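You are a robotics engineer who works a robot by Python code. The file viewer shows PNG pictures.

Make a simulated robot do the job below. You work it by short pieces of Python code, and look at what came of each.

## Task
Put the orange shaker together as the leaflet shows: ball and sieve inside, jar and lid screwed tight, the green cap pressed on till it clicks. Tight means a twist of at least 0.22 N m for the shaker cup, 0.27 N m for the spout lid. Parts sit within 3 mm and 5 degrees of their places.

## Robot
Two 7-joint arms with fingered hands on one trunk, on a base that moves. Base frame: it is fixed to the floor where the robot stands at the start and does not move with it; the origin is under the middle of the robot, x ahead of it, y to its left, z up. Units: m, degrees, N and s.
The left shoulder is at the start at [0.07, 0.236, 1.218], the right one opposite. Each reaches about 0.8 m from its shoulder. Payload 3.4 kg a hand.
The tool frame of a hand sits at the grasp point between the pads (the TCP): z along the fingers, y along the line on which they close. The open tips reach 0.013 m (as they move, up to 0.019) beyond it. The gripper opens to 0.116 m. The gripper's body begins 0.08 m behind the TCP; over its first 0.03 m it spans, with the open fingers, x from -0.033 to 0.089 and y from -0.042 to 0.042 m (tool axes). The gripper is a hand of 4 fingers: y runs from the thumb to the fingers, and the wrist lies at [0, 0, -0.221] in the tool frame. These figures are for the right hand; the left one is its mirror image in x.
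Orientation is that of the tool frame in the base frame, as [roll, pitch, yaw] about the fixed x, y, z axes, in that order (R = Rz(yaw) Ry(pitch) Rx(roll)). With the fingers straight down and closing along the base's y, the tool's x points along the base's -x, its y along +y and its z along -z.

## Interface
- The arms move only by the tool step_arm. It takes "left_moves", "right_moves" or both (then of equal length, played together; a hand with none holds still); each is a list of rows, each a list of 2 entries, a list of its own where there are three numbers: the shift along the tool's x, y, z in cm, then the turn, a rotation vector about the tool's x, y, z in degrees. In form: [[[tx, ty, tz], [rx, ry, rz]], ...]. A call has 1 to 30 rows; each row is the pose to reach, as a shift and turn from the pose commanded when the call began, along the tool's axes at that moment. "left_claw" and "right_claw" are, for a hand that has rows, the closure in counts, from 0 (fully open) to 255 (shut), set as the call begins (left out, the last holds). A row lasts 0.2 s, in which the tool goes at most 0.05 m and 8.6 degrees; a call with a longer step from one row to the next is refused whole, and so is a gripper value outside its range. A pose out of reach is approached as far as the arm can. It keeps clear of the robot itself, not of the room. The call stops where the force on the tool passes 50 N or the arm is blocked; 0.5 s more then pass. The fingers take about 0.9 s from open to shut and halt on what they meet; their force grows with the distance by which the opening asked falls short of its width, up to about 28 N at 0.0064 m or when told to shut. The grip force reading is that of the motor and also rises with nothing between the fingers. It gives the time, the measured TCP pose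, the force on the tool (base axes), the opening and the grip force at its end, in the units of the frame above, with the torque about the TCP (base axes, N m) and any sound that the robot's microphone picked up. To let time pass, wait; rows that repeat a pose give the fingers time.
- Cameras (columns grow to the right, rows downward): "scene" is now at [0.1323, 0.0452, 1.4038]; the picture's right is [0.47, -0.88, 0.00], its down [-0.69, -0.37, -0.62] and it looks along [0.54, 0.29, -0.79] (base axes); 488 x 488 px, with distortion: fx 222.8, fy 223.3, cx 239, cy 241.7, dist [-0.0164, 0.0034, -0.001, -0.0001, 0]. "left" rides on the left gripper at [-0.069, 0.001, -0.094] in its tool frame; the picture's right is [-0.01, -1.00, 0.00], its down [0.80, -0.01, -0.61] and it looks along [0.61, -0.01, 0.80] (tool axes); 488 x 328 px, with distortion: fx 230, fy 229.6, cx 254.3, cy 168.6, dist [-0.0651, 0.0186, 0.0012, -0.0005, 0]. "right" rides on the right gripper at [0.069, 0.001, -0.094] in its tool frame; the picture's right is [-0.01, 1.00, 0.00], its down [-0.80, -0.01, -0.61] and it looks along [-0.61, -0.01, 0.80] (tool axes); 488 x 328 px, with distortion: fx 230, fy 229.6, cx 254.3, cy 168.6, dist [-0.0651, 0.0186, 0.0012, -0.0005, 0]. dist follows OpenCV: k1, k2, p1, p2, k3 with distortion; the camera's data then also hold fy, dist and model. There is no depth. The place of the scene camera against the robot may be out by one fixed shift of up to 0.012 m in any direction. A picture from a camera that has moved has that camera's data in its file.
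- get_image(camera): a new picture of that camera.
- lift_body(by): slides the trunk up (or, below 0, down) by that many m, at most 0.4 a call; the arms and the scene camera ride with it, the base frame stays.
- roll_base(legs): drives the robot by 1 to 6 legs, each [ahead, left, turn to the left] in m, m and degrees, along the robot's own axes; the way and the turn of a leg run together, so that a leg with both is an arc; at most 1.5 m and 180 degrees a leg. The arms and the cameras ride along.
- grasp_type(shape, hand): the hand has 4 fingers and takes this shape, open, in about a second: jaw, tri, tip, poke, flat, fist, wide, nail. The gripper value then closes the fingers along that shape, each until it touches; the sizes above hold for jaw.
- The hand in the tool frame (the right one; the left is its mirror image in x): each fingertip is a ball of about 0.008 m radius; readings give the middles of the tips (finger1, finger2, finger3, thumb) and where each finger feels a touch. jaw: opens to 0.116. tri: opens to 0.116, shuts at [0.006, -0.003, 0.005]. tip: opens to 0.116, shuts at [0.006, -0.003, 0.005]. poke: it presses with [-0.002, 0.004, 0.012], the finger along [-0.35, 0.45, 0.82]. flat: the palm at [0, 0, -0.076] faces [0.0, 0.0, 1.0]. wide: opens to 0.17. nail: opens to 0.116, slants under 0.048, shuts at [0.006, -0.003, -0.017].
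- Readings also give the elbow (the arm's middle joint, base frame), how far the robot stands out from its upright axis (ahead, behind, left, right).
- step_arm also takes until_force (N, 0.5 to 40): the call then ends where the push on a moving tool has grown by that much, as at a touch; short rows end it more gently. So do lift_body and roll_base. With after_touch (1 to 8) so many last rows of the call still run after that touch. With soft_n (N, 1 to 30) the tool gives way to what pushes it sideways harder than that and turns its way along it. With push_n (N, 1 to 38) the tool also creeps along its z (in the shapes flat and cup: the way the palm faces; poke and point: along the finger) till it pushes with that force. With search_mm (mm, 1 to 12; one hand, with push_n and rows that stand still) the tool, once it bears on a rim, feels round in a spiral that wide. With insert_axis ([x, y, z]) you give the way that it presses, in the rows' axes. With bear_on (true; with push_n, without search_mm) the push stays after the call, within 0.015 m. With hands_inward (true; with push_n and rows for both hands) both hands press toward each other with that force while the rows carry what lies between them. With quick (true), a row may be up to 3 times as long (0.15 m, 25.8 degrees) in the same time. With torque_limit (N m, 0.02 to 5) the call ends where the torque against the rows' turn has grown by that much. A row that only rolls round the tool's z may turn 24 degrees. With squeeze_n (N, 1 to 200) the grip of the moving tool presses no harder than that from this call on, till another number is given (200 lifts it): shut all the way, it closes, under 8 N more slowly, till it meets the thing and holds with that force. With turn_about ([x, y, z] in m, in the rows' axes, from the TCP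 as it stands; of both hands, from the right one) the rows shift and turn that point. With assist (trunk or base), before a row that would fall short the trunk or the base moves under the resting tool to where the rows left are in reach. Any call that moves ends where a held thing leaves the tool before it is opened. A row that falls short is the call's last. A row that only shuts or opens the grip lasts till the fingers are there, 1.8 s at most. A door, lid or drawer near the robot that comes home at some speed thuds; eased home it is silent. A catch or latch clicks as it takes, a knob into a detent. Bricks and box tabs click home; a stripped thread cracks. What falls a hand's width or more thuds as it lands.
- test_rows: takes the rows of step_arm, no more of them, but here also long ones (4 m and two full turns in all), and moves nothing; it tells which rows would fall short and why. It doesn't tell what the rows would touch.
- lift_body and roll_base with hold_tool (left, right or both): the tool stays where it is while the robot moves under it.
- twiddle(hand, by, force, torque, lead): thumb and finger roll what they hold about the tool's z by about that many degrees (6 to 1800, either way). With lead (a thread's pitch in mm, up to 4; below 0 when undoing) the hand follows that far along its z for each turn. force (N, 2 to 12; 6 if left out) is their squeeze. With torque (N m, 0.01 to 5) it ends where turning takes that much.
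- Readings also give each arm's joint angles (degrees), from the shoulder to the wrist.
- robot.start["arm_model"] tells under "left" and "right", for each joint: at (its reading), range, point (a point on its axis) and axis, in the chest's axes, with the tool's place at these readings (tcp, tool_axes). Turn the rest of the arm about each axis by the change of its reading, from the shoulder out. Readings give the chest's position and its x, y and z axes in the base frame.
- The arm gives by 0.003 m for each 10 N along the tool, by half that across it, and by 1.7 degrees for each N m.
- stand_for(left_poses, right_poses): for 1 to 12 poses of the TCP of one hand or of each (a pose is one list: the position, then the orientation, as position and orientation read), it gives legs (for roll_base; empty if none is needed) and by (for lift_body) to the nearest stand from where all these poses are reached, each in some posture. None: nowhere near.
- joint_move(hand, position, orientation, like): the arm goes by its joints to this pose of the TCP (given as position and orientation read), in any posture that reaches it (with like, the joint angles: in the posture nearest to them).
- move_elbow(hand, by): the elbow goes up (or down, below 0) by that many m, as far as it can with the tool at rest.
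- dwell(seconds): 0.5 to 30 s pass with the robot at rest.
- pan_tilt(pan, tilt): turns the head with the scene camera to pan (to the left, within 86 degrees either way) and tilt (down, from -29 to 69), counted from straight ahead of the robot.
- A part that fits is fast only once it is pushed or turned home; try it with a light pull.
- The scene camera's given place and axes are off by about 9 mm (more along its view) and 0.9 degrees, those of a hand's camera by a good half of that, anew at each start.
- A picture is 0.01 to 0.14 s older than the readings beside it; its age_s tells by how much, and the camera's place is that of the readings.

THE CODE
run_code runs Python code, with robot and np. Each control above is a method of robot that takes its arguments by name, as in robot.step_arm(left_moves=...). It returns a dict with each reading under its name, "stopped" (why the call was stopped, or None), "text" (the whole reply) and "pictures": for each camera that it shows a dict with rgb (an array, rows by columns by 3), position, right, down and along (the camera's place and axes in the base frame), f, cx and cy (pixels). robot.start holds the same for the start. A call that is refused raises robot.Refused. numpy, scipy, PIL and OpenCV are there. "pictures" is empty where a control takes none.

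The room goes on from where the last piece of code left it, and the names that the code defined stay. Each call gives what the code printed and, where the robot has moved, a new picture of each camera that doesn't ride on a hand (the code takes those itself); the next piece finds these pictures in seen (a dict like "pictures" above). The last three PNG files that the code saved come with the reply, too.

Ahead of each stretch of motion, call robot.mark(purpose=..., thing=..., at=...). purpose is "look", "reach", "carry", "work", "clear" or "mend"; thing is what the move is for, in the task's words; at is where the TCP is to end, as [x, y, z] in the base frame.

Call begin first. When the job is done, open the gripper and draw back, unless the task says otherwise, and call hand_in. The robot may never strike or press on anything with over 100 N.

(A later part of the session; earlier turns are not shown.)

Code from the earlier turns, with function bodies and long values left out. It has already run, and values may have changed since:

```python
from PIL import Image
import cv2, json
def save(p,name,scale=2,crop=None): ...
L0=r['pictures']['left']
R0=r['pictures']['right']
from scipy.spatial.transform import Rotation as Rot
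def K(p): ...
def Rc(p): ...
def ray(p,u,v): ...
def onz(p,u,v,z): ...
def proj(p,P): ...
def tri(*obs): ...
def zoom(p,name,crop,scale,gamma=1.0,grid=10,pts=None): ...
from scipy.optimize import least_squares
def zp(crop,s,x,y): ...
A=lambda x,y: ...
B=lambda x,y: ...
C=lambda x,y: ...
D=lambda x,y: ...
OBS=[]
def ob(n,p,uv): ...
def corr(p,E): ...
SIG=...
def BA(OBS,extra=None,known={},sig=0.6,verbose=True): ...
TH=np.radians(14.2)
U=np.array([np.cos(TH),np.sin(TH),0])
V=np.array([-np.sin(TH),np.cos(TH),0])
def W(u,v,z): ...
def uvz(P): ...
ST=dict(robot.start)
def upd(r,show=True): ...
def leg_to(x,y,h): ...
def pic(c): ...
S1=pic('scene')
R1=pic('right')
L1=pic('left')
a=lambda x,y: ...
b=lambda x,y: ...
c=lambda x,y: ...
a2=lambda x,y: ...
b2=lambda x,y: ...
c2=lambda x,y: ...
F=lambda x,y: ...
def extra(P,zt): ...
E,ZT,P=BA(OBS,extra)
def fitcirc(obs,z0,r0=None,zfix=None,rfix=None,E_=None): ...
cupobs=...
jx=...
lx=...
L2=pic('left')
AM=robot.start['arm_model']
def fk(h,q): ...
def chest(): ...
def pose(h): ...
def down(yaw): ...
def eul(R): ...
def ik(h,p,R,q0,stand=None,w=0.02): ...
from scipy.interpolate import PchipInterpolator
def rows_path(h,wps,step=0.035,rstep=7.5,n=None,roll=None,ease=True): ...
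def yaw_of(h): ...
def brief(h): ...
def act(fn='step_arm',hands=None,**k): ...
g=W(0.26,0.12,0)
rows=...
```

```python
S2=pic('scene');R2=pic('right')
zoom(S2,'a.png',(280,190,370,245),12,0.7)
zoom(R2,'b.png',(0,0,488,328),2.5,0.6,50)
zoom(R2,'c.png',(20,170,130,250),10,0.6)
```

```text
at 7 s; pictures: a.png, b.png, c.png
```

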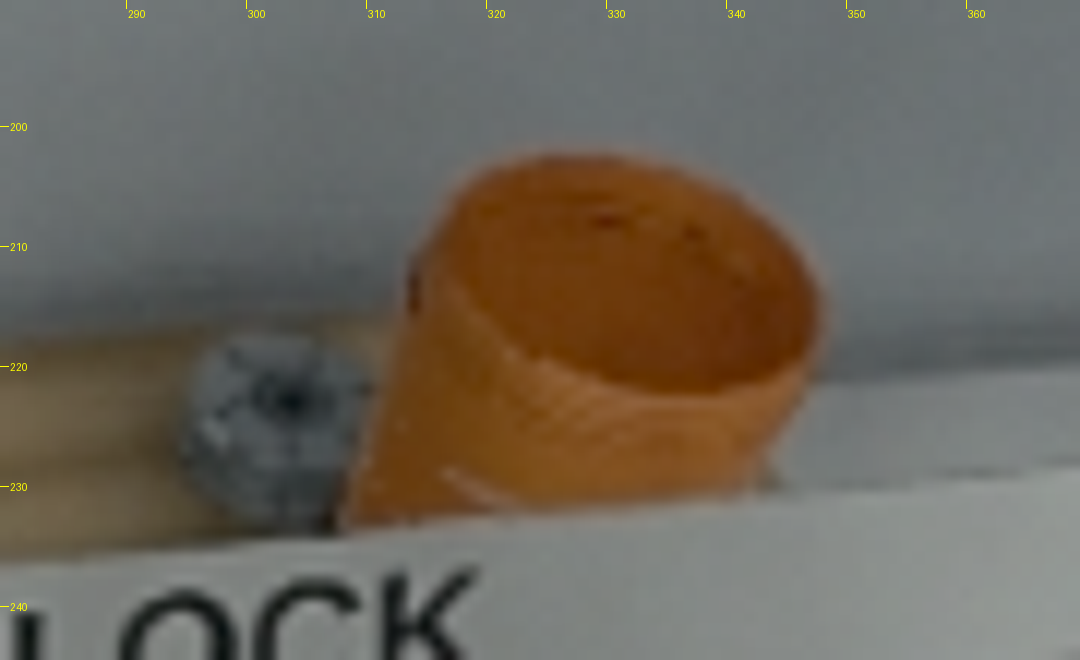

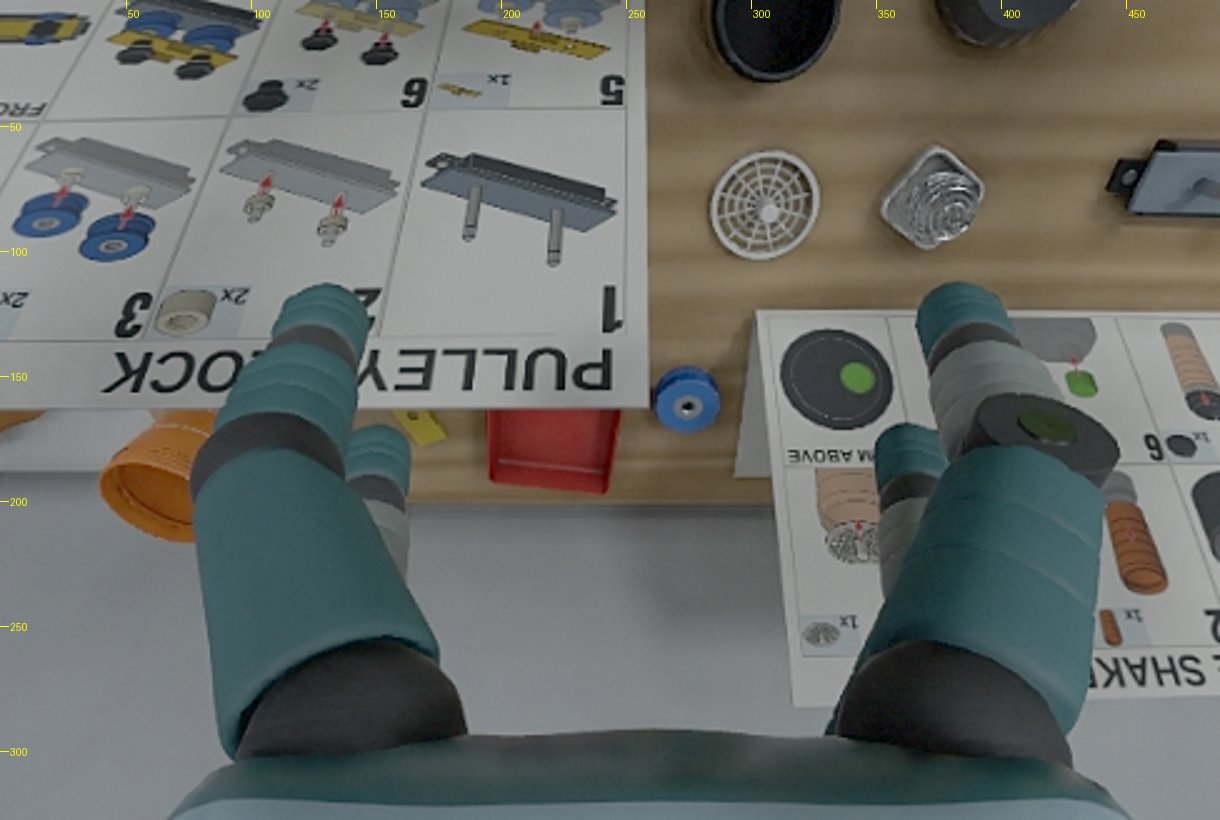

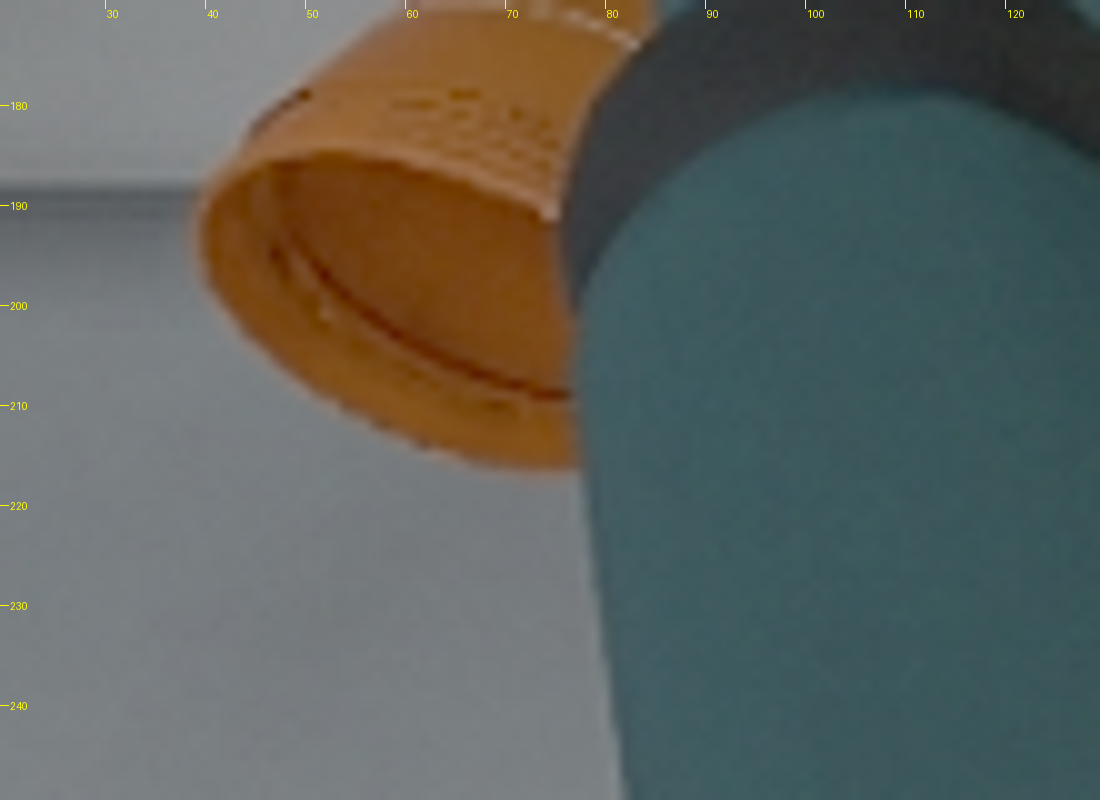

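```python
z1=lambda x,y:zp((280,190),12,x,y);z2=lambda x,y:zp((20,170),10,x,y)
cupobs+= [(S2,[z1(*q) for q in [(442,225),(490,170),(570,150),(680,168),(770,220),(822,300),(790,375),(700,402),(600,392),(500,340)]]),(R2,[z2(*q) for q in [(196,235),(230,320),(330,405),(450,458),(560,470),(240,165),(330,143),(440,160),(540,200)]])]
cupx=fitcirc(cupobs,1.0)
cu=uvz(cupx[:3]);print(cu)
if abs(cu[0]-0.826)<0.02 and abs(cu[1]+0.217)<0.02 and cu[2]<1.02:
    rows=rows_path('right',[(W(0.72,-0.10,1.185),None),(W(0.80,-0.20,1.16),None),(W(cu[0],cu[1],1.085),None)],roll=[-90,-135,-150])
    act(right_moves=rows,right_claw=0)
    R3=pic('right');zoom(R3,'a.png',(0,0,488,328),2.5,0.6,50)
```

```text
c [ 0.8644 -0.0126  0.9935] uvz [ 0.8349 -0.2242  0.9935] r 0.0436 rms px 0.45 sd [0.0025 0.0015 0.0018 0.0004]
[ 0.8349 -0.2242  0.9935]
Traceback (most recent call last):
  File "code15", line 8, in <module>
    act(right_moves=rows,right_claw=0)
    ~~~^^^^^^^^^^^^^^^^^^^^^^^^^^^^^^^
  File "code13", line 28, in act
    r=getattr(robot,fn)(**k);upd(r,False)
Refused: row 2 steps farther than a row can; nothing moved
at 7 s; pictures: scene
```

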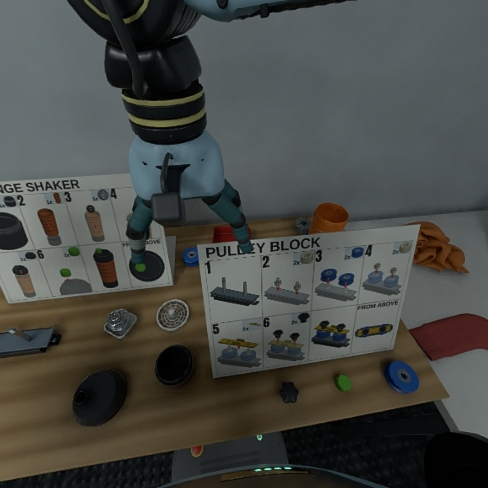

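```python
def rows_path(h,wps,step=0.035,rstep=7.5,n=None,ease=True):
    """wps: list of (pos, Rot|None[, extra cumulative roll about tool z]) ; the Rot is the exact end orientation; 3rd entry picks the winding"""
    p0,R0_=pose(h);Ps=[p0]+[np.array(w[0],float) for w in wps]
    TI=[np.zeros(3)];RO=[0.]
    for w in wps:
        if w[1] is None: TI.append(TI[-1]);RO.append(RO[-1]);continue
        Q=R0_.inv()*w[1];zz=Q.apply([0,0,1.]);ax=np.cross([0,0,1.],zz);sn=np.linalg.norm(ax)
        ti=ax/sn*np.arctan2(sn,zz[2]) if sn>1e-9 else np.zeros(3)
        ro=np.degrees((Rot.from_rotvec(ti).inv()*Q).as_rotvec()[2])
        if len(w)>2: ro+=360*round((w[2]-ro)/360)
        else: ro+=360*round((RO[-1]-ro)/360)
        TI.append(np.degrees(ti));RO.append(ro)
    T=np.array([R0_.inv().apply(p-p0) for p in Ps]);RV=np.array(TI);RV[:,2]=RO
    s=np.concatenate([[0],np.cumsum(np.maximum(np.maximum(np.linalg.norm(np.diff(T,axis=0),axis=1)/step,np.linalg.norm(np.diff(RV,axis=0),axis=1)/rstep),1e-3))])
    X=np.hstack([T,RV]);fI=PchipInterpolator(s,X) if len(s)>2 else (lambda t:X[0]+np.outer(t/s[-1],X[1]-X[0]))
    N=n or max(1,int(np.ceil(s[-1])))
    while True:
        t=np.arange(1,N+1)/N
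        if ease and N>=4: t=0.8*t+0.2*(0.5-0.5*np.cos(np.pi*t))
        Y=fI(t*s[-1]);Y0=np.vstack([np.zeros(6),Y])
        Rs=[Rot.from_rotvec(np.radians([y[3],y[4],0]))*Rot.from_rotvec([0,0,np.radians(y[5])]) for y in Y0]
        dm=np.linalg.norm(np.diff(Y0[:,:3],axis=0),axis=1).max();dr=max(np.degrees((Rs[i].inv()*Rs[i+1]).magnitude()) for i in range(N))
        if (dm<0.049 and dr<8.5): break
        assert not n,(dm,dr)
        N+=1
    return [[(y[:3]*100).round(3).tolist(),np.degrees(r_.as_rotvec()).round(3).tolist()] for y,r_ in zip(Y,Rs[1:])]
rows=rows_path('right',[(W(0.72,-0.10,1.185),down(255),-75),(W(0.805,-0.20,1.16),down(305),-125),(W(cu[0],cu[1],1.085),down(330),-150)])
print(len(rows),robot.test_rows(right_moves=rows)['text'])
act(right_moves=rows,right_claw=0)
R3=pic('right');zoom(R3,'a.png',(0,0,488,328),2.5,0.6,50)
```

```text
21 every row is in reach
right fingertips at the last pose, as now bent (base frame): [[0.865, -0.082, 1.08], [0.828, -0.072, 1.08], [0.864, 0.055, 1.08], [0.901, 0.045, 1.08]]
t 12.1 stopped: None {"right joints allow a turn about the tool's z of": [220.0, -130.0]}
right uvz [ 0.8345 -0.2251  1.0836] yaw -30.1 zaxis [ 0.0015 -0.0009 -1.    ] F [ 0.2 -0.8 -0.1] M [-0.01   0.002  0.   ] w 0.1161 ff 0.1 q [110.0, 44.8, -107.8, 63.8, -75.8, 93.0, -42.7] elbow [ 0.533 -0.285  1.281]
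at 12 s; pictures: scene, a.png
```

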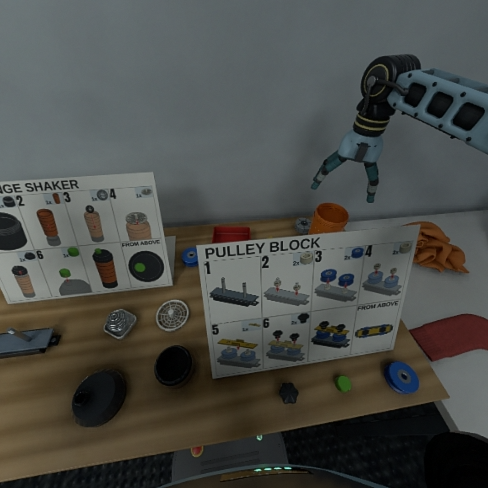

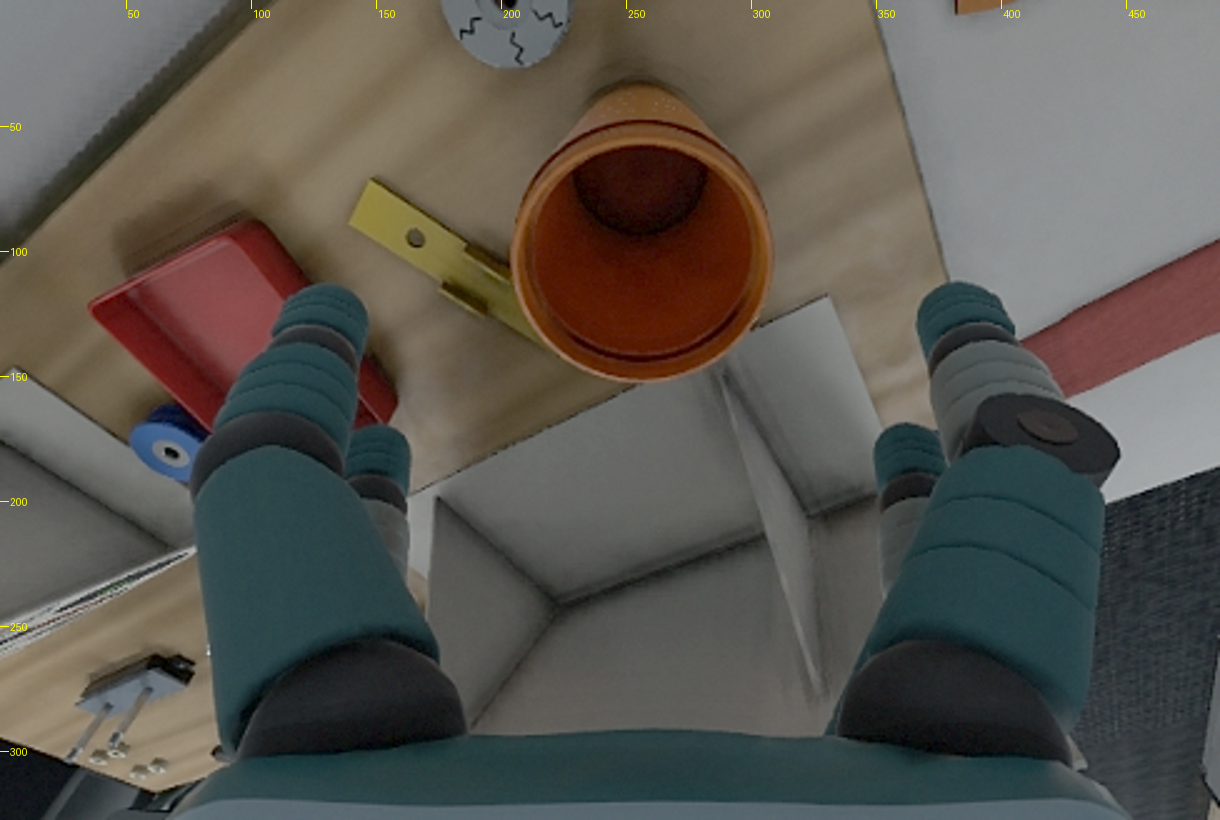

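```python
from scipy.ndimage import map_coordinates
def circ(x,n=72,a0=0,a1=360):
    a_=np.radians(np.linspace(a0,a1,n,endpoint=False));return np.array([x[0]+x[3]*np.cos(a_),x[1]+x[3]*np.sin(a_),np.full(n,x[2])]).T
def edges(p,x,feat,angs=(0,360),n=60,rng=3,sign=-1):
    q=corr(p,E);im=feat(p['rgb'].astype(float));P_=circ(x,n,*angs);uv=proj(q,P_);uv2=proj(q,circ([x[0],x[1],x[2],x[3]+.001],n,*angs));out=[]
    tg=proj(q,circ(x,n,angs[0]+0.5,angs[1]+0.5))-uv
    for a_,b_,t_ in zip(uv,uv2,tg):
        nn=np.array([-t_[1],t_[0]]);nn/=np.linalg.norm(nn);nn*=np.sign(nn@(b_-a_));ts=np.arange(-rng,rng+.01,.25);S_=a_+np.outer(ts,nn)
        if S_.min()<1 or S_[:,0].max()>im.shape[1]-2 or S_[:,1].max()>im.shape[0]-2: continue
        pr=map_coordinates(im,[S_[:,1],S_[:,0]],order=3);g=np.gradient(pr)*sign;i=g.argmax()
        if 0<i<len(ts)-1: out.append(tuple(S_[i]))
    return out
org=lambda a:(a[...,0]-a[...,2])/(a.sum(-1)+30)
lum=lambda a:a.mean(-1)
tips=pose('right')[0]+pose('right')[1].apply(np.array(ST['right_fingertips']))
z3=lambda x,y:zp((0,0),2.5,x,y)
x=fitcirc(cupobs+[(R3,[z3(*q) for q in [(511,262),(540,340),(640,381),(745,340),(774,260),(642,137),(560,165),(725,165)]])],0.995)
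q=corr(R3,E)
zoom(R3,'a.png',(185,20,325,165),7,0.7,10,proj(q,circ(x)))
zoom(R3,'b.png',(90,100,420,200),4,0.6,10,list(proj(q,tips))+list(proj(R3,tips)))
print(proj(q,tips),proj(R3,tips))
```

```text
c [ 0.8602 -0.0162  0.9951] uvz [ 0.8299 -0.2267  0.9951] r 0.0444 rms px 1.23 sd [0.0002 0.0002 0.0003 0.0002]
[[374.3703 132.7857]
 [355.8774 187.1853]
 [143.4849 186.9159]
 [120.6271 132.8284]] [[385.5829 127.1133]
 [364.9615 184.2756]
 [145.4311 184.2264]
 [121.7579 127.6056]]
at 12 s; pictures: a.png, b.png
```

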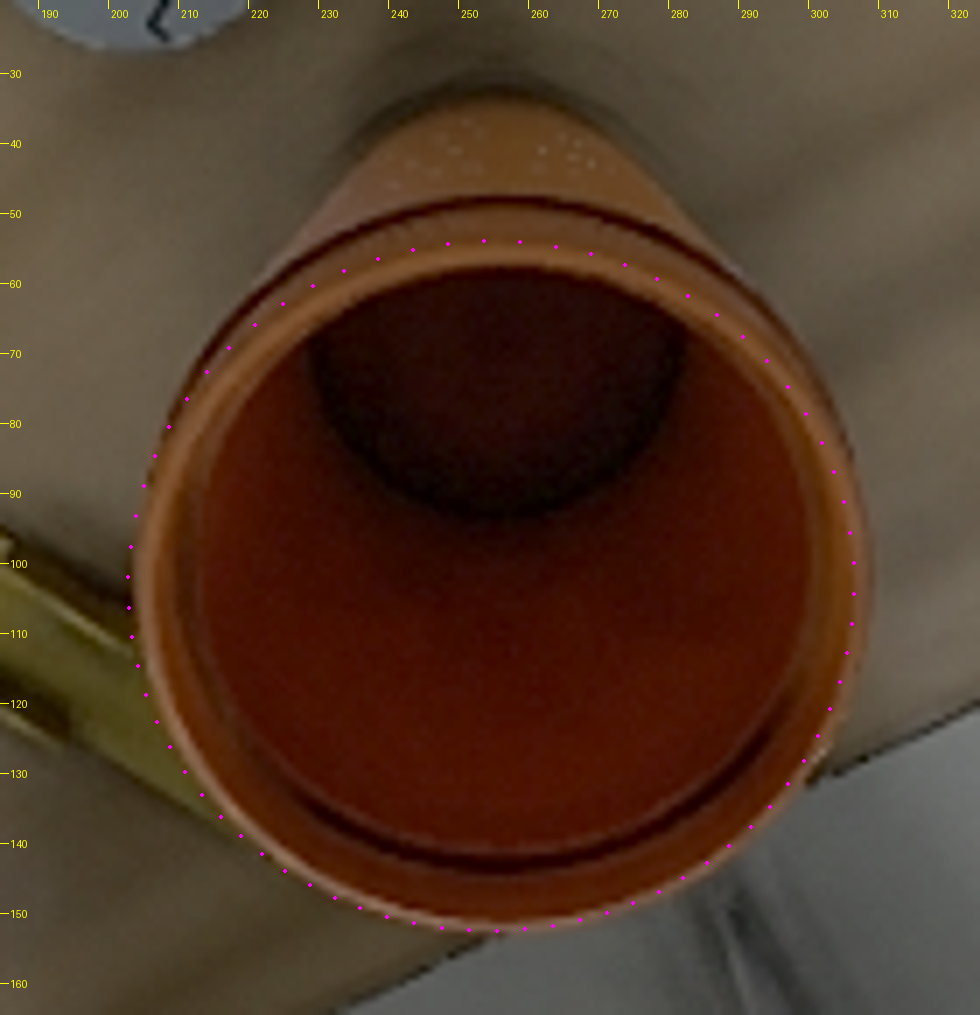

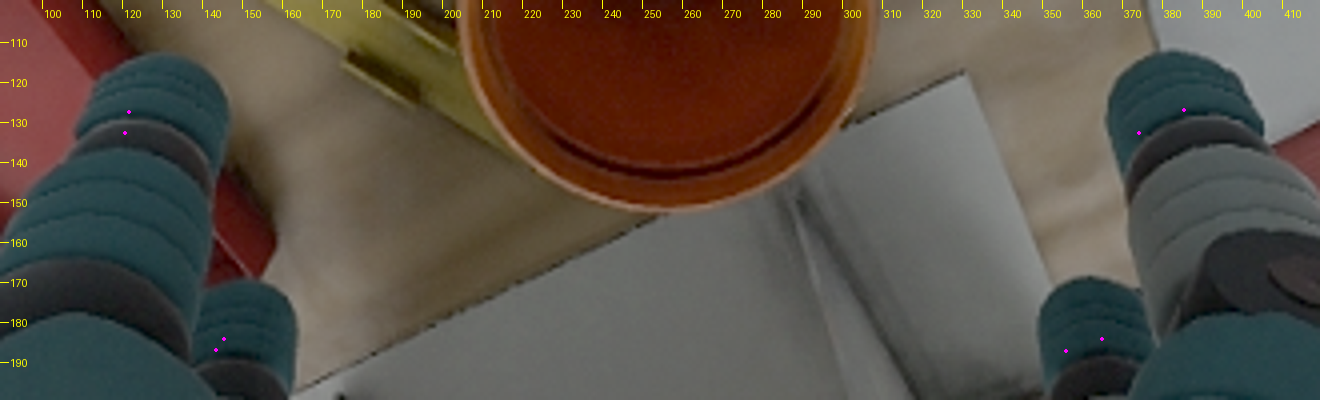

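```python
def montage(p,name,boxes,s,g):
    ims=[]
    for b_ in boxes:
        zoom(p,'t.png',b_,s,g,10);ims.append(Image.open('t.png').copy())
    M=Image.new('RGB',(sum(i.width for i in ims),max(i.height for i in ims)));x=0
    for i in ims: M.paste(i,(x,0));x+=i.width
    M.save(name);import os;os.remove('t.png')
montage(R3,'a.png',[(100,100,170,200),(340,100,410,200)],9,0.6)
montage(L1,'b.png',[(90,100,160,200),(340,100,410,200)],9,0.6)
```

```text
at 12 s; pictures: a.png, b.png
```

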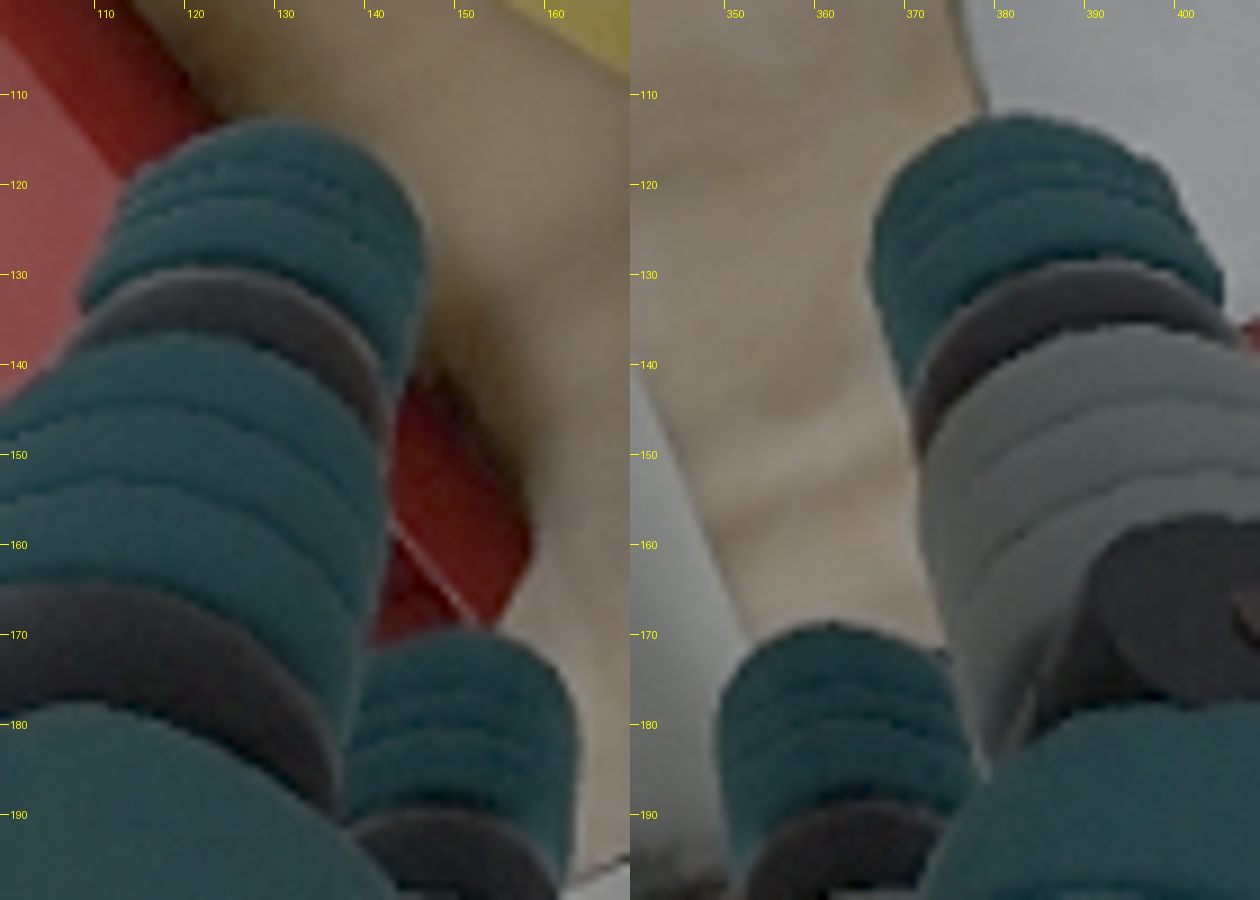

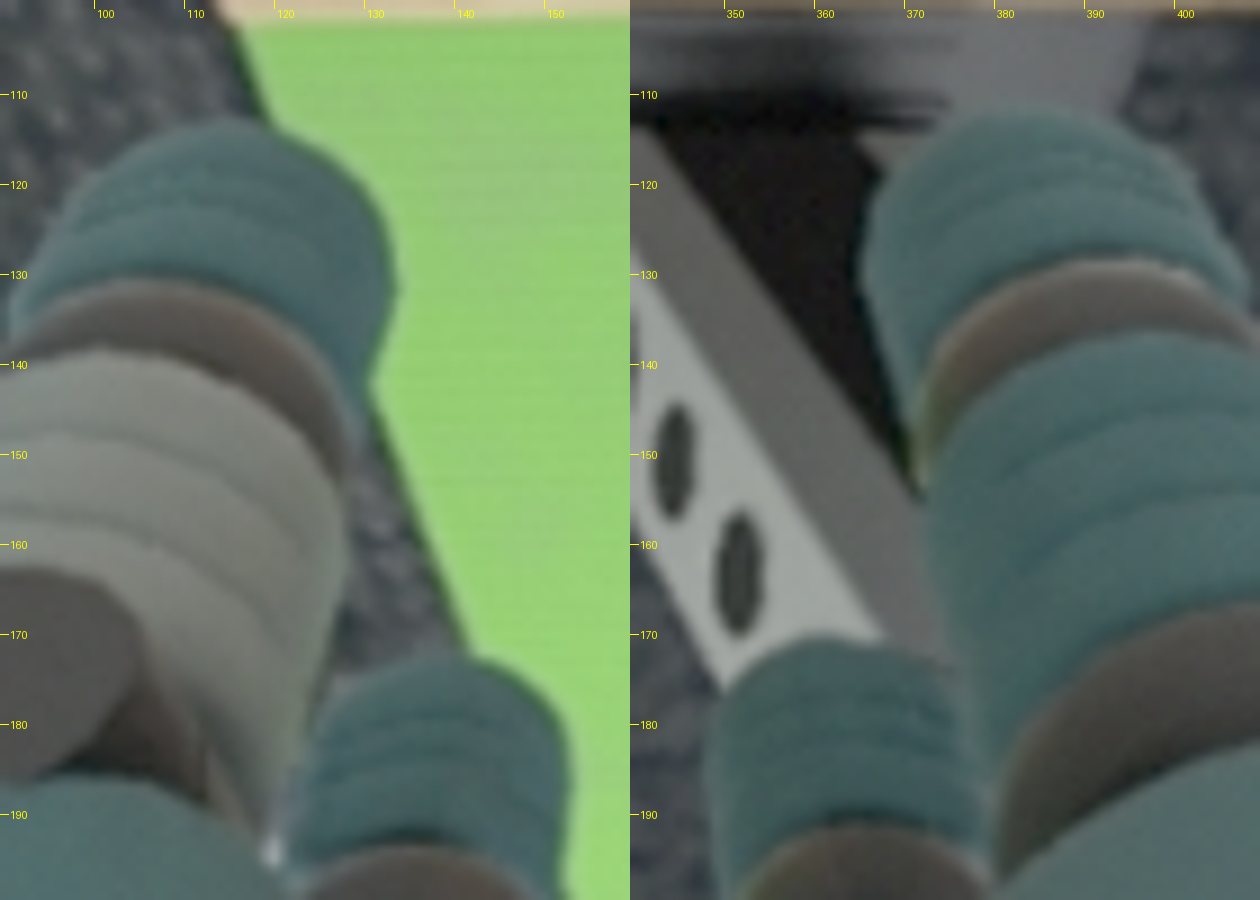

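```python
def cam_in_tool(p,pos,ori):
    R=Rot.from_euler('xyz',ori,degrees=True).as_matrix();return R.T@(p['position']-np.array(pos)),R.T@Rc(p)
for p,pos,ori in [(R0,robot.start['right_position'],robot.start['right_orientation']),(R3,ST['right_position'],ST['right_orientation']),(R1,[0.4533,0.314,1.1885],[-179.8,-0.2,-166.1]),(L0,robot.start['left_position'],robot.start['left_orientation']),(L2,[0.3222,0.7703,1.1704],[-179.9,-0.1,-166.0])]:
    t,R=cam_in_tool(p,pos,ori);print(t,R.T.ravel())
print(robot.get_image(camera='right')['text'])
```

```text
[ 0.0697  0.0019 -0.0963] [-0.0081  1.      0.0003 -0.7948 -0.0062 -0.6068 -0.6067 -0.005   0.7949]
[ 0.0712  0.0005 -0.0964] [-0.0078  1.      0.0006 -0.7942 -0.0059 -0.6076 -0.6076 -0.0052  0.7941]
[ 0.0693 -0.0001 -0.0961] [-0.009   0.9999 -0.0019 -0.793  -0.0082 -0.609  -0.609  -0.004   0.7931]
[-0.0695  0.0016 -0.0942] [-0.009  -1.      0.0022  0.7955 -0.0085 -0.6059  0.6059 -0.0038  0.7955]
[-0.0696  0.0017 -0.094 ] [-0.0085 -1.      0.0003  0.7955 -0.007  -0.6059  0.6059 -0.005   0.7956]
taken
at 12 s; pictures: none, as the robot has not moved
```

```python
def ortho(M): u_,s_,v_=np.linalg.svd(M);return u_@v_
CT={'right':(np.array([0.069,0.001,-0.094]),ortho(np.array([[-0.008,1,0],[-0.7945,-0.0063,-0.607],[-0.607,-0.005,0.7945]]).T)),
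    'left':(np.array([-0.069,0.001,-0.094]),ortho(np.array([[-0.0087,-1,0.001],[0.7955,-0.0077,-0.606],[0.606,-0.0044,0.7955]]).T))}
def toolcam(h):
    q=dict(R0 if h=='right' else L0);q['position']=CT[h][0];q['right'],q['down'],q['along']=CT[h][1].T;return q
def tcp_from(p):
    t,Rct=CT[p['cam']];R=ortho(Rc(p))@Rct.T;return np.array(p['position'])-R@t,Rot.from_matrix(R)
m1=lambda x,y:zp((100,100),9,x,y);m2=lambda x,y:zp((340,100),9,x-630,y);m3=lambda x,y:zp((90,100),9,x,y)
TIPS=[('right',[.019,-.066,.005],[m1(*q) for q in[(270,118),(340,132),(400,182),(427,255)]]),('right',[-.019,-.066,.005],[m1(*q) for q in[(470,629),(530,648),(568,690),(578,745)]]),
('right',[.019,.066,.005],[m2(*q) for q in[(1030,114),(955,131),(895,185),(869,255)]]),('right',[-.019,.066,.005],[m2(*q) for q in[(835,622),(770,640),(730,680),(716,735)]]),
('left',[-.019,.066,.005],[m3(*q) for q in[(230,119),(310,138),(375,195),(398,275)]]),('left',[.019,.066,.005],[m3(*q) for q in[(455,655),(520,676),(560,718),(573,775)]]),
('left',[-.019,-.066,.005],[m2(*q) for q in[(1030,109),(950,130),(888,185),(861,262)]]),('left',[.019,-.066,.005],[m2(*q) for q in[(825,636),(760,655),(718,695),(704,750)]])]
def circres(q,uv,cen,r):
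    o,d=ray(q,*uv);t=(cen[2]-o[2])/d[2];w=(o+d*t)[:2]-cen[:2];n=w/np.linalg.norm(w);m=np.cross([-n[1],n[0],0],d);m/=np.linalg.norm(m)
    return (np.linalg.norm(w)-r)*abs(m[:2]@n)/t*230
def BA2(OBS,CIR,extra,x0=None,sig=0.5,quiet=False):
    names=sorted(set(n for n,_,_ in OBS));cn=sorted(CIR);pics=[]
    for p in [p for _,p,_ in OBS]+[p for n in cn for p,_ in CIR[n]['obs']]:
        if not any(p is q for q in pics): pics.append(p)
    idx={id(p):i for i,p in enumerate(pics)};npic=len(pics)
    X0=[P[n] if n in P else tri(*[(p,*uv) for m,p,uv in OBS if m==n])[0] for n in names]
    o1=20;o2=o1+6*npic;o3=o2+3*len(names)
    und={}
    def unit(p,uv):
        k=(id(p),tuple(uv))
        if k not in und:
            xy=cv2.undistortPoints(np.array([[uv]],float),K(p),np.array(p['dist'],float))[0,0];und[k]=np.array([xy[0],xy[1],1.])
        return und[k]
    TC={h:toolcam(h) for h in CT}
    def unpack(x):
        E={c:x[6*i:6*i+6] for i,c in enumerate(['scene','left','right'])}
        return E,x[18],{n:x[o2+3*i:o2+3*i+3] for i,n in enumerate(names)},{n:x[o3+4*i:o3+4*i+4] for i,n in enumerate(cn)}
    def cam(p,e):
        R=Rc(p);return np.array(p['position'])+R@e[:3],R@Rot.from_rotvec(e[3:]).as_matrix()
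    def f(x):
        E,zt,P_,C_=unpack(x);r=[E[c]/SIG[c] for c in E];r.append([(x[19]-.008)/.0004])
        cs=[]
        for i,p in enumerate(pics):
            e=x[o1+6*i:o1+6*i+6];r.append(e/np.array([.0007]*3+[.0015]*3));cs.append(cam(p,E[p['cam']]+e))
        for n,p,uv in OBS:
            o,R=cs[idx[id(p)]];Q=(P_[n]-o)@R;r.append((Q[:2]/Q[2]-unit(p,uv)[:2])*225/sig)
        for h,cen,uvs in TIPS:
            o,R=cam(TC[h],E[h]);d=np.array([unit(TC[h],uv) for uv in uvs])@R.T;d/=np.linalg.norm(d,axis=1)[:,None]
            r.append((np.linalg.norm(np.cross(np.array(cen)-o,d),axis=1)-x[19])/.0004)
        for n in cn:
            cc=C_[n]
            for p,uvs in CIR[n]['obs']:
                o,R=cs[idx[id(p)]];d=np.array([unit(p,uv) for uv in uvs])@R.T;d/=np.linalg.norm(d,axis=1)[:,None]
                t=(cc[2]-o[2])/d[:,2];w=(o+d*t[:,None])[:,:2]-cc[:2];wn=np.linalg.norm(w,axis=1);nn=w/wn[:,None]
                m=np.cross(np.c_[-nn[:,1],nn[:,0],0*wn],d);m/=np.linalg.norm(m,axis=1)[:,None]
                r.append((wn-cc[3])*np.abs((m[:,:2]*nn).sum(1))/t*230/(sig*max(1,np.sqrt(len(uvs)/6))))
        r.append(np.array(extra(P_,zt,C_)));return np.concatenate(r)
    x0=np.concatenate([np.concatenate([E[c] for c in('scene','left','right')]),[ZT,.008],np.zeros(6*npic),np.ravel(X0),np.ravel([CIR[n]['x'] for n in cn])])
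    s=least_squares(f,x0,loss='soft_l1',f_scale=2,x_scale=0.01,max_nfev=25)
    E_,zt,P_,C_=unpack(s.x);sd=np.sqrt(np.diag(np.linalg.pinv(s.jac.T@s.jac)))
    print('zt',round(zt,4),round(sd[18],4),'tip r',round(s.x[19],4),'cost',round(s.cost,1),len(s.fun))
    for i,c_ in enumerate(E_): print(c_,E_[c_][:3],np.degrees(E_[c_][3:]).round(2),'sd',sd[6*i:6*i+3],np.degrees(sd[6*i+3:6*i+6]).round(2))
    for i,n in enumerate(cn): CIR[n]['x']=C_[n];print(n,uvz(C_[n][:3]),round(C_[n][3],4),'sd',sd[o3+4*i:o3+4*i+4])
    return E_,zt,P_
z4=lambda x,y:zp((185,20),7,x,y)
cupR3=[z4(*q) for q in [(133,600),(165,740),(270,860),(400,922),(510,934),(640,910),(760,835),(840,715),(864,580),(510,243),(340,275),(680,285),(200,405),(810,420)]]
CIR={'cup':dict(x=x,obs=cupobs+[(R3,cupR3)]),
'cupbot':dict(x=np.array([x[0],x[1],ZT,.037]),obs=[(R3,[z4(*q) for q in[(380,140),(430,108),(495,97),(560,110),(620,145)]])]),
'jar':dict(x=jx,obs=[(S1,[a(*q) for q in [(625,760),(645,695),(720,648),(790,675),(814,730),(785,800),(715,826),(650,805)]]),(R1,[b(*q) for q in [(280,385),(315,305),(400,273),(480,305),(510,385),(475,470),(395,508),(315,475)]])]),
'lid':dict(x=lx,obs=[(R1,[b(*q) for q in [(804,290),(830,195),(900,122),(970,105),(1050,135),(1085,200),(1060,320),(990,385),(910,408),(835,375)]]),(L1,[b2(*q) for q in [(980,370),(1020,245),(1110,150),(1210,105),(1275,145),(1290,210),(1245,325),(1160,405),(1050,445)]]),(S1,[a(*q) for q in [(290,792),(355,820),(379,885),(340,975),(270,1025),(200,1035),(125,965),(160,870),(220,812)]])])}
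ob('peg',R2,D(769,213));ob('pul2',R2,D(688,406));ob('gdot',R2,D(857,377));ob('sbr',R2,D(756,310));ob('ptl',R2,D(648,408));ob('str',R2,D(793,706));ob('ball',R2,D(944,205));ob('k6',R2,D(319,38));ob('k7',R2,D(195,67));ob('pul2',R3,D(171,453));ob('sieve',R2,D(765,204))
def extra2(P,zt,C_): return extra(P,zt)+[(C_['cupbot'][2]-zt)/.0005,(C_['cupbot'][0]-C_['cup'][0])/.0003,(C_['cupbot'][1]-C_['cup'][1])/.0003]
E,ZT,P=BA2(OBS,CIR,extra2)
for n in('cap','peg','ball','spout','sieve'):print(n,uvz(P[n]))
x=fitcirc([(R3,cupR3)],0.99,zfix=CIR['cup']['x'][2]);tp,tR=tcp_from(R3);print('tcp',uvz(tp),'cup in tool',tR.inv().apply(x[:3]-tp))
```

```text
zt 0.8559 0.0022 tip r 0.0077 cost 65.1 399
scene [0.007  0.0057 0.0064] [-0.07  0.95 -0.5 ] sd [0.0015 0.0017 0.0011] [0.17 0.13 0.11]
left [ 0.0029 -0.0004 -0.003 ] [-0.36 -0.05  0.73] sd [0.0005 0.0006 0.0005] [0.22 0.16 0.12]
right [-0.0023  0.0008 -0.0095] [-0.41  0.25 -0.14] sd [0.0003 0.0004 0.0006] [0.14 0.1  0.09]
cup [ 0.8324 -0.2239  1.0065] 0.0435 sd [0.0008 0.0007 0.0013 0.0003]
cupbot [ 0.8324 -0.224   0.8558] 0.0395 sd [0.0008 0.0008 0.0023 0.0009]
jar [0.5421 0.2096 0.902 ] 0.0311 sd [0.0017 0.001  0.0052 0.0005]
lid [0.5119 0.3601 0.8835] 0.0381 sd [0.001  0.001  0.0017 0.0003]
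cap [ 0.4635 -0.1373  0.8667]
peg [0.6673 0.2242 0.8752]
ball [0.6586 0.3493 0.8794]
spout [0.5072 0.3784 0.8962]
sieve [0.665  0.2236 0.8615]
c [ 0.8622 -0.0123  1.0065] uvz [ 0.8328 -0.2235  1.0065] r 0.0435 rms px 0.43 sd [0.0002 0.0002 9.     0.0001]
tcp [ 0.8366 -0.2257  1.086 ] cup in tool [-0.0045  0.0001  0.0795]
at 12 s; pictures: none, as the robot has not moved
```

```python
def rel(h,d,R=None,**k):
    p,R0_=pose(h);return rows_path(h,[(p+np.array(d),R)],**k)
act(right_moves=rel('right',[x[0]-tp[0],x[1]-tp[1],-0.055],step=0.02))
R4=pic('right');q=corr(R4,E)
zoom(R4,'a.png',(160,40,350,220),6,0.7,10,proj(q,circ(x)))
```

```text
t 13.2 stopped: None {"right joints allow a turn about the tool's z of": [210.0, -130.0]}
right uvz [ 0.8315 -0.2226  1.0295] yaw -30.1 zaxis [ 0.0015 -0.0009 -1.    ] F [-0.3  0.1  0.8] M [0.022 0.005 0.02 ] w 0.1161 ff 0.1 q [105.0, 47.0, -108.7, 68.4, -77.7, 86.7, -40.6] elbow [ 0.533 -0.295  1.263]
at 13 s; pictures: scene, a.png
```

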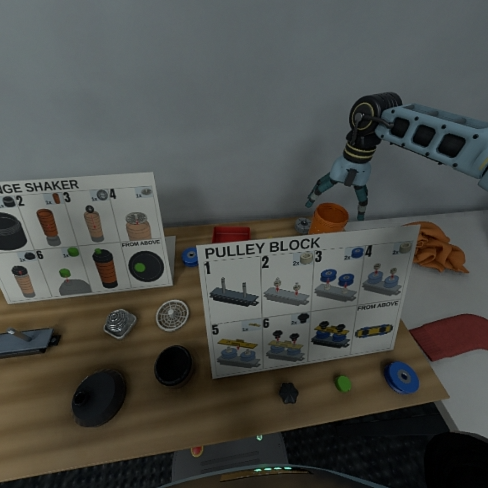

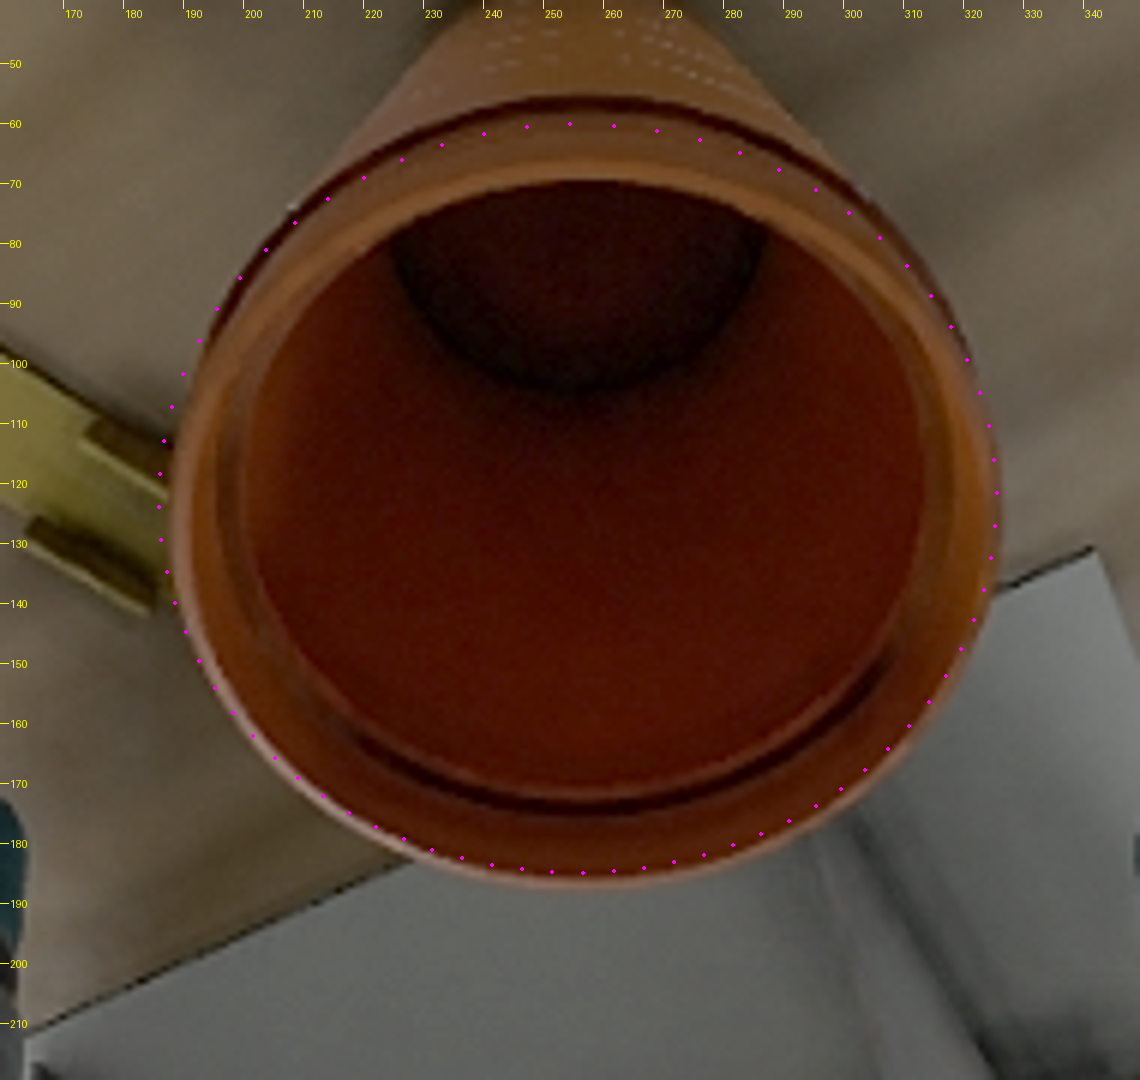

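```python
z5=lambda x,y:zp((160,40),6,x,y)
cupR4=[z5(*q) for q in [(169,525),(205,670),(300,790),(430,866),(580,890),(730,865),(870,785),(965,665),(1001,510),(580,158),(400,195),(770,198),(250,315),(915,325)]]
CIR['cup']['obs'].append((R4,cupR4))
ob('foot2',R3,D(829,295));ob('foot2',R4,z5(1094,546))
ob('yhole',R3,D(416,237))
zoom(R4,'a.png',(0,0,488,328),2.5,0.6,50)
OBS=[o for o in OBS if o[0]!='yhole']
E,ZT,P=BA2(OBS,CIR,extra2)
x=fitcirc([(R4,cupR4)],0.99,zfix=CIR['cup']['x'][2]);tp,tR=tcp_from(R4);print('tcp',uvz(tp),'cup in tool',tR.inv().apply(x[:3]-tp))
x2=fitcirc([(R4,cupR4),(R3,cupR3)],0.99);print('cup in tool',tR.inv().apply(x2[:3]-tp))
```

```text
zt 0.8561 0.0022 tip r 0.0077 cost 71.3 423
scene [0.007  0.0056 0.0064] [-0.09  0.95 -0.49] sd [0.0015 0.0017 0.0011] [0.16 0.13 0.11]
left [ 0.0029 -0.0004 -0.003 ] [-0.36 -0.06  0.73] sd [0.0005 0.0006 0.0005] [0.21 0.16 0.12]
right [-0.0023  0.0008 -0.0096] [-0.41  0.25 -0.13] sd [0.0003 0.0004 0.0006] [0.13 0.09 0.09]
cup [ 0.8314 -0.2233  1.0071] 0.0433 sd [0.0007 0.0006 0.0012 0.0003]
cupbot [ 0.8314 -0.2234  0.856 ] 0.0393 sd [0.0008 0.0006 0.0023 0.0008]
jar [0.542  0.2096 0.9021] 0.0311 sd [0.0017 0.001  0.0052 0.0005]
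lid [0.5119 0.3601 0.8835] 0.0381 sd [0.001  0.0009 0.0017 0.0003]
c [ 0.8595 -0.0121  1.0071] uvz [ 0.8303 -0.2226  1.0071] r 0.0432 rms px 0.56 sd [0.0001 0.0001 9.     0.0001]
tcp [ 0.8299 -0.2222  1.0323] cup in tool [0.0005 0.0002 0.0252]
c [ 0.8649 -0.0134  1.0157] uvz [ 0.8352 -0.2252  1.0157] r 0.0406 rms px 1.22 sd [0.0006 0.0002 0.0012 0.0004]
cup in tool [ 0.006  -0.0001  0.0166]
at 13 s; pictures: a.png
```

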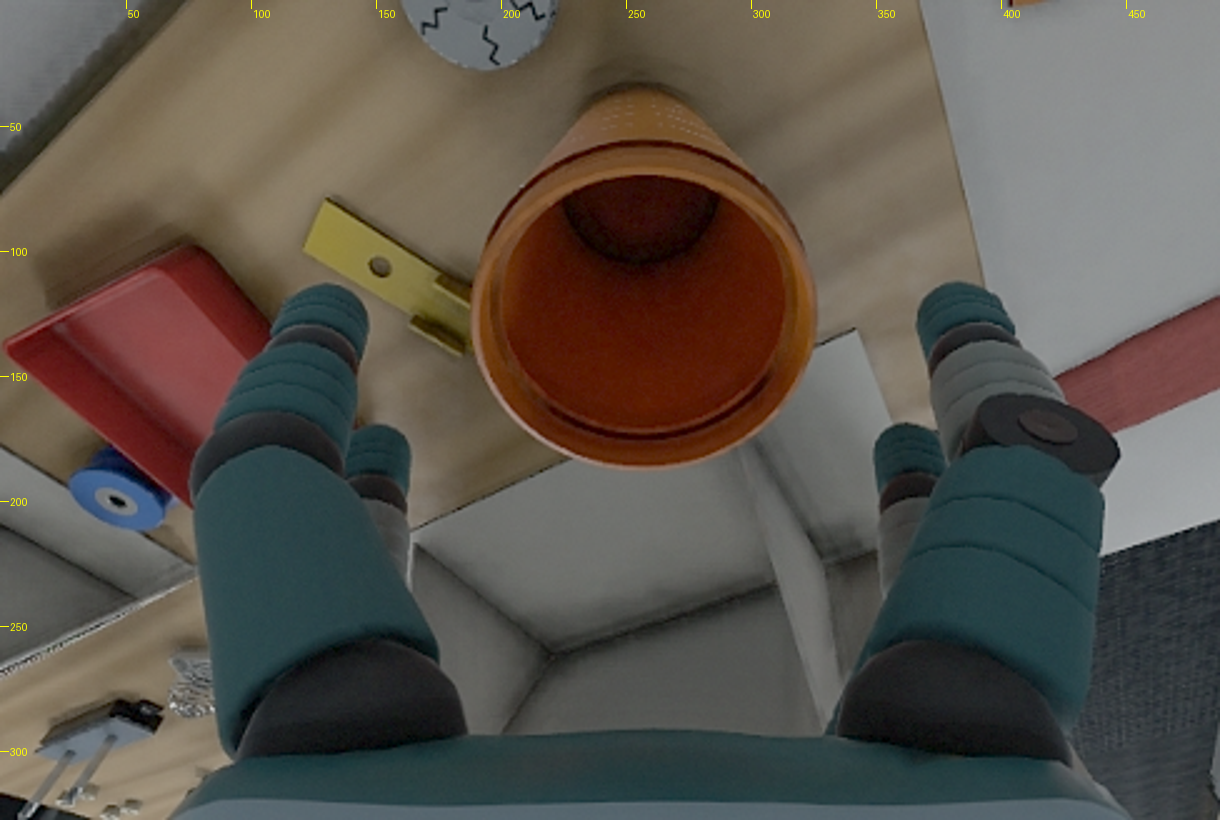

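```python
HOLD=[[0,0,0],[0,0,0]]
act(right_moves=rel('right',[x[0]-tp[0]+0.0005*np.cos(np.radians(-16)),x[1]-tp[1],-0.052],step=0.018),right_claw=25)
r=act(right_moves=[HOLD],right_claw=255,squeeze_n=200)
print(r['text'])
R5=pic('right');zoom(R5,'a.png',(0,0,488,328),2.5,0.6,50)
```

```text
t 14.5 stopped: None {"right joints allow a turn about the tool's z of": [210.0, -130.0]}
right uvz [ 0.8321 -0.2247  0.977 ] yaw -30.1 zaxis [ 0.0015 -0.0009 -1.    ] F [-0.9 -0.1  0.1] M [ 0.002 -0.032 -0.02 ] w 0.105 ff 0.1 q [101.2, 46.8, -112.2, 68.5, -77.6, 79.9, -40.8] elbow [ 0.534 -0.297  1.247]
t 16.4 stopped: None {'left_mean force': [-0.2, 0.01, 0.08], 'right_mean force': [-0.08, 0.17, 0.05], 'right_touch': [[0.0155, 0.0413, 0.005], [-0.0175, 0.0413, 0.0053], [-0.0163, -0.0394, 0.0053], [0.0177, -0.0402, 0.004]], "right joints allow a turn about the tool's z of": [210.0, -130.0]}
right uvz [ 0.8322 -0.2247  0.9765] yaw -30.1 zaxis [-0. -0. -1.] F [ 0.3 -0.5 -0.4] M [-0.002  0.032 -0.01 ] w 0.0737 ff 28.3 q [101.3, 46.8, -112.3, 68.6, -77.5, 79.8, -40.9] elbow [ 0.536 -0.298  1.246]
time_s: 16.4
left_position: [0.4282, 0.7315, 1.1709]
left_orientation: [-179.8, -0.1, -165.8]
left_contact_force: [-0.3, 0.0, 0.5]
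left_mean force: [-0.2, 0.01, 0.08]
left_moment: [0.01, 0.01, 0.0]
left_grip_width: 0.1159
left_finger_force: 0.0
left_shape: tip
left_fingertips: [[-0.0187, 0.0661, 0.0051], [0.0194, 0.0661, 0.0051], [0.0188, -0.0657, 0.0052], [-0.0192, -0.065, 0.0044]]
left_joint angles: [47.5, 103.1, -22.4, 104.6, -73.8, 112.2, -79.9]
left_elbow: [0.1472, 0.6811, 1.2732]
right_position: [0.8619, -0.0137, 0.9765]
right_orientation: [180.0, 0.0, -15.9]
right_contact_force: [0.4, -0.4, -0.4]
right_mean force: [-0.08, 0.17, 0.05]
right_moment: [-0.01, 0.03, -0.01]
right_grip_width: 0.0737
right_finger_force: 28.3
right_shape: jaw
right_fingertips: [[0.0187, 0.0446, 0.0058], [-0.0189, 0.0464, 0.0048], [-0.0195, -0.0446, 0.0049], [0.0182, -0.0447, 0.0037]]
right_touch: [[0.0155, 0.0413, 0.005], [-0.0175, 0.0413, 0.0053], [-0.0163, -0.0394, 0.0053], [0.0177, -0.0402, 0.004]]
right_joint angles: [101.3, 46.8, -112.3, 68.6, -77.5, 79.8, -40.9]
right_elbow: [0.5923, -0.1577, 1.2463]
right joints allow a turn about the tool's z of: [210.0, -130.0]
trunk travel left (down, up): [-0.725, 0.215]
robot x, y, heading: [0.2263, 0.1821, 14.2]
stands out: [0.658, 0.263, 0.567, 0.487]
chest position: [0.2261, 0.1816, 1.2167]
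chest axes: [[0.9697, 0.2445, -0.0024], [-0.2445, 0.9697, -0.0004], [0.0023, 0.001, 1.0]]
head pan, tilt: [-8.0, 48.1]
at 16 s; pictures: scene, a.png
```

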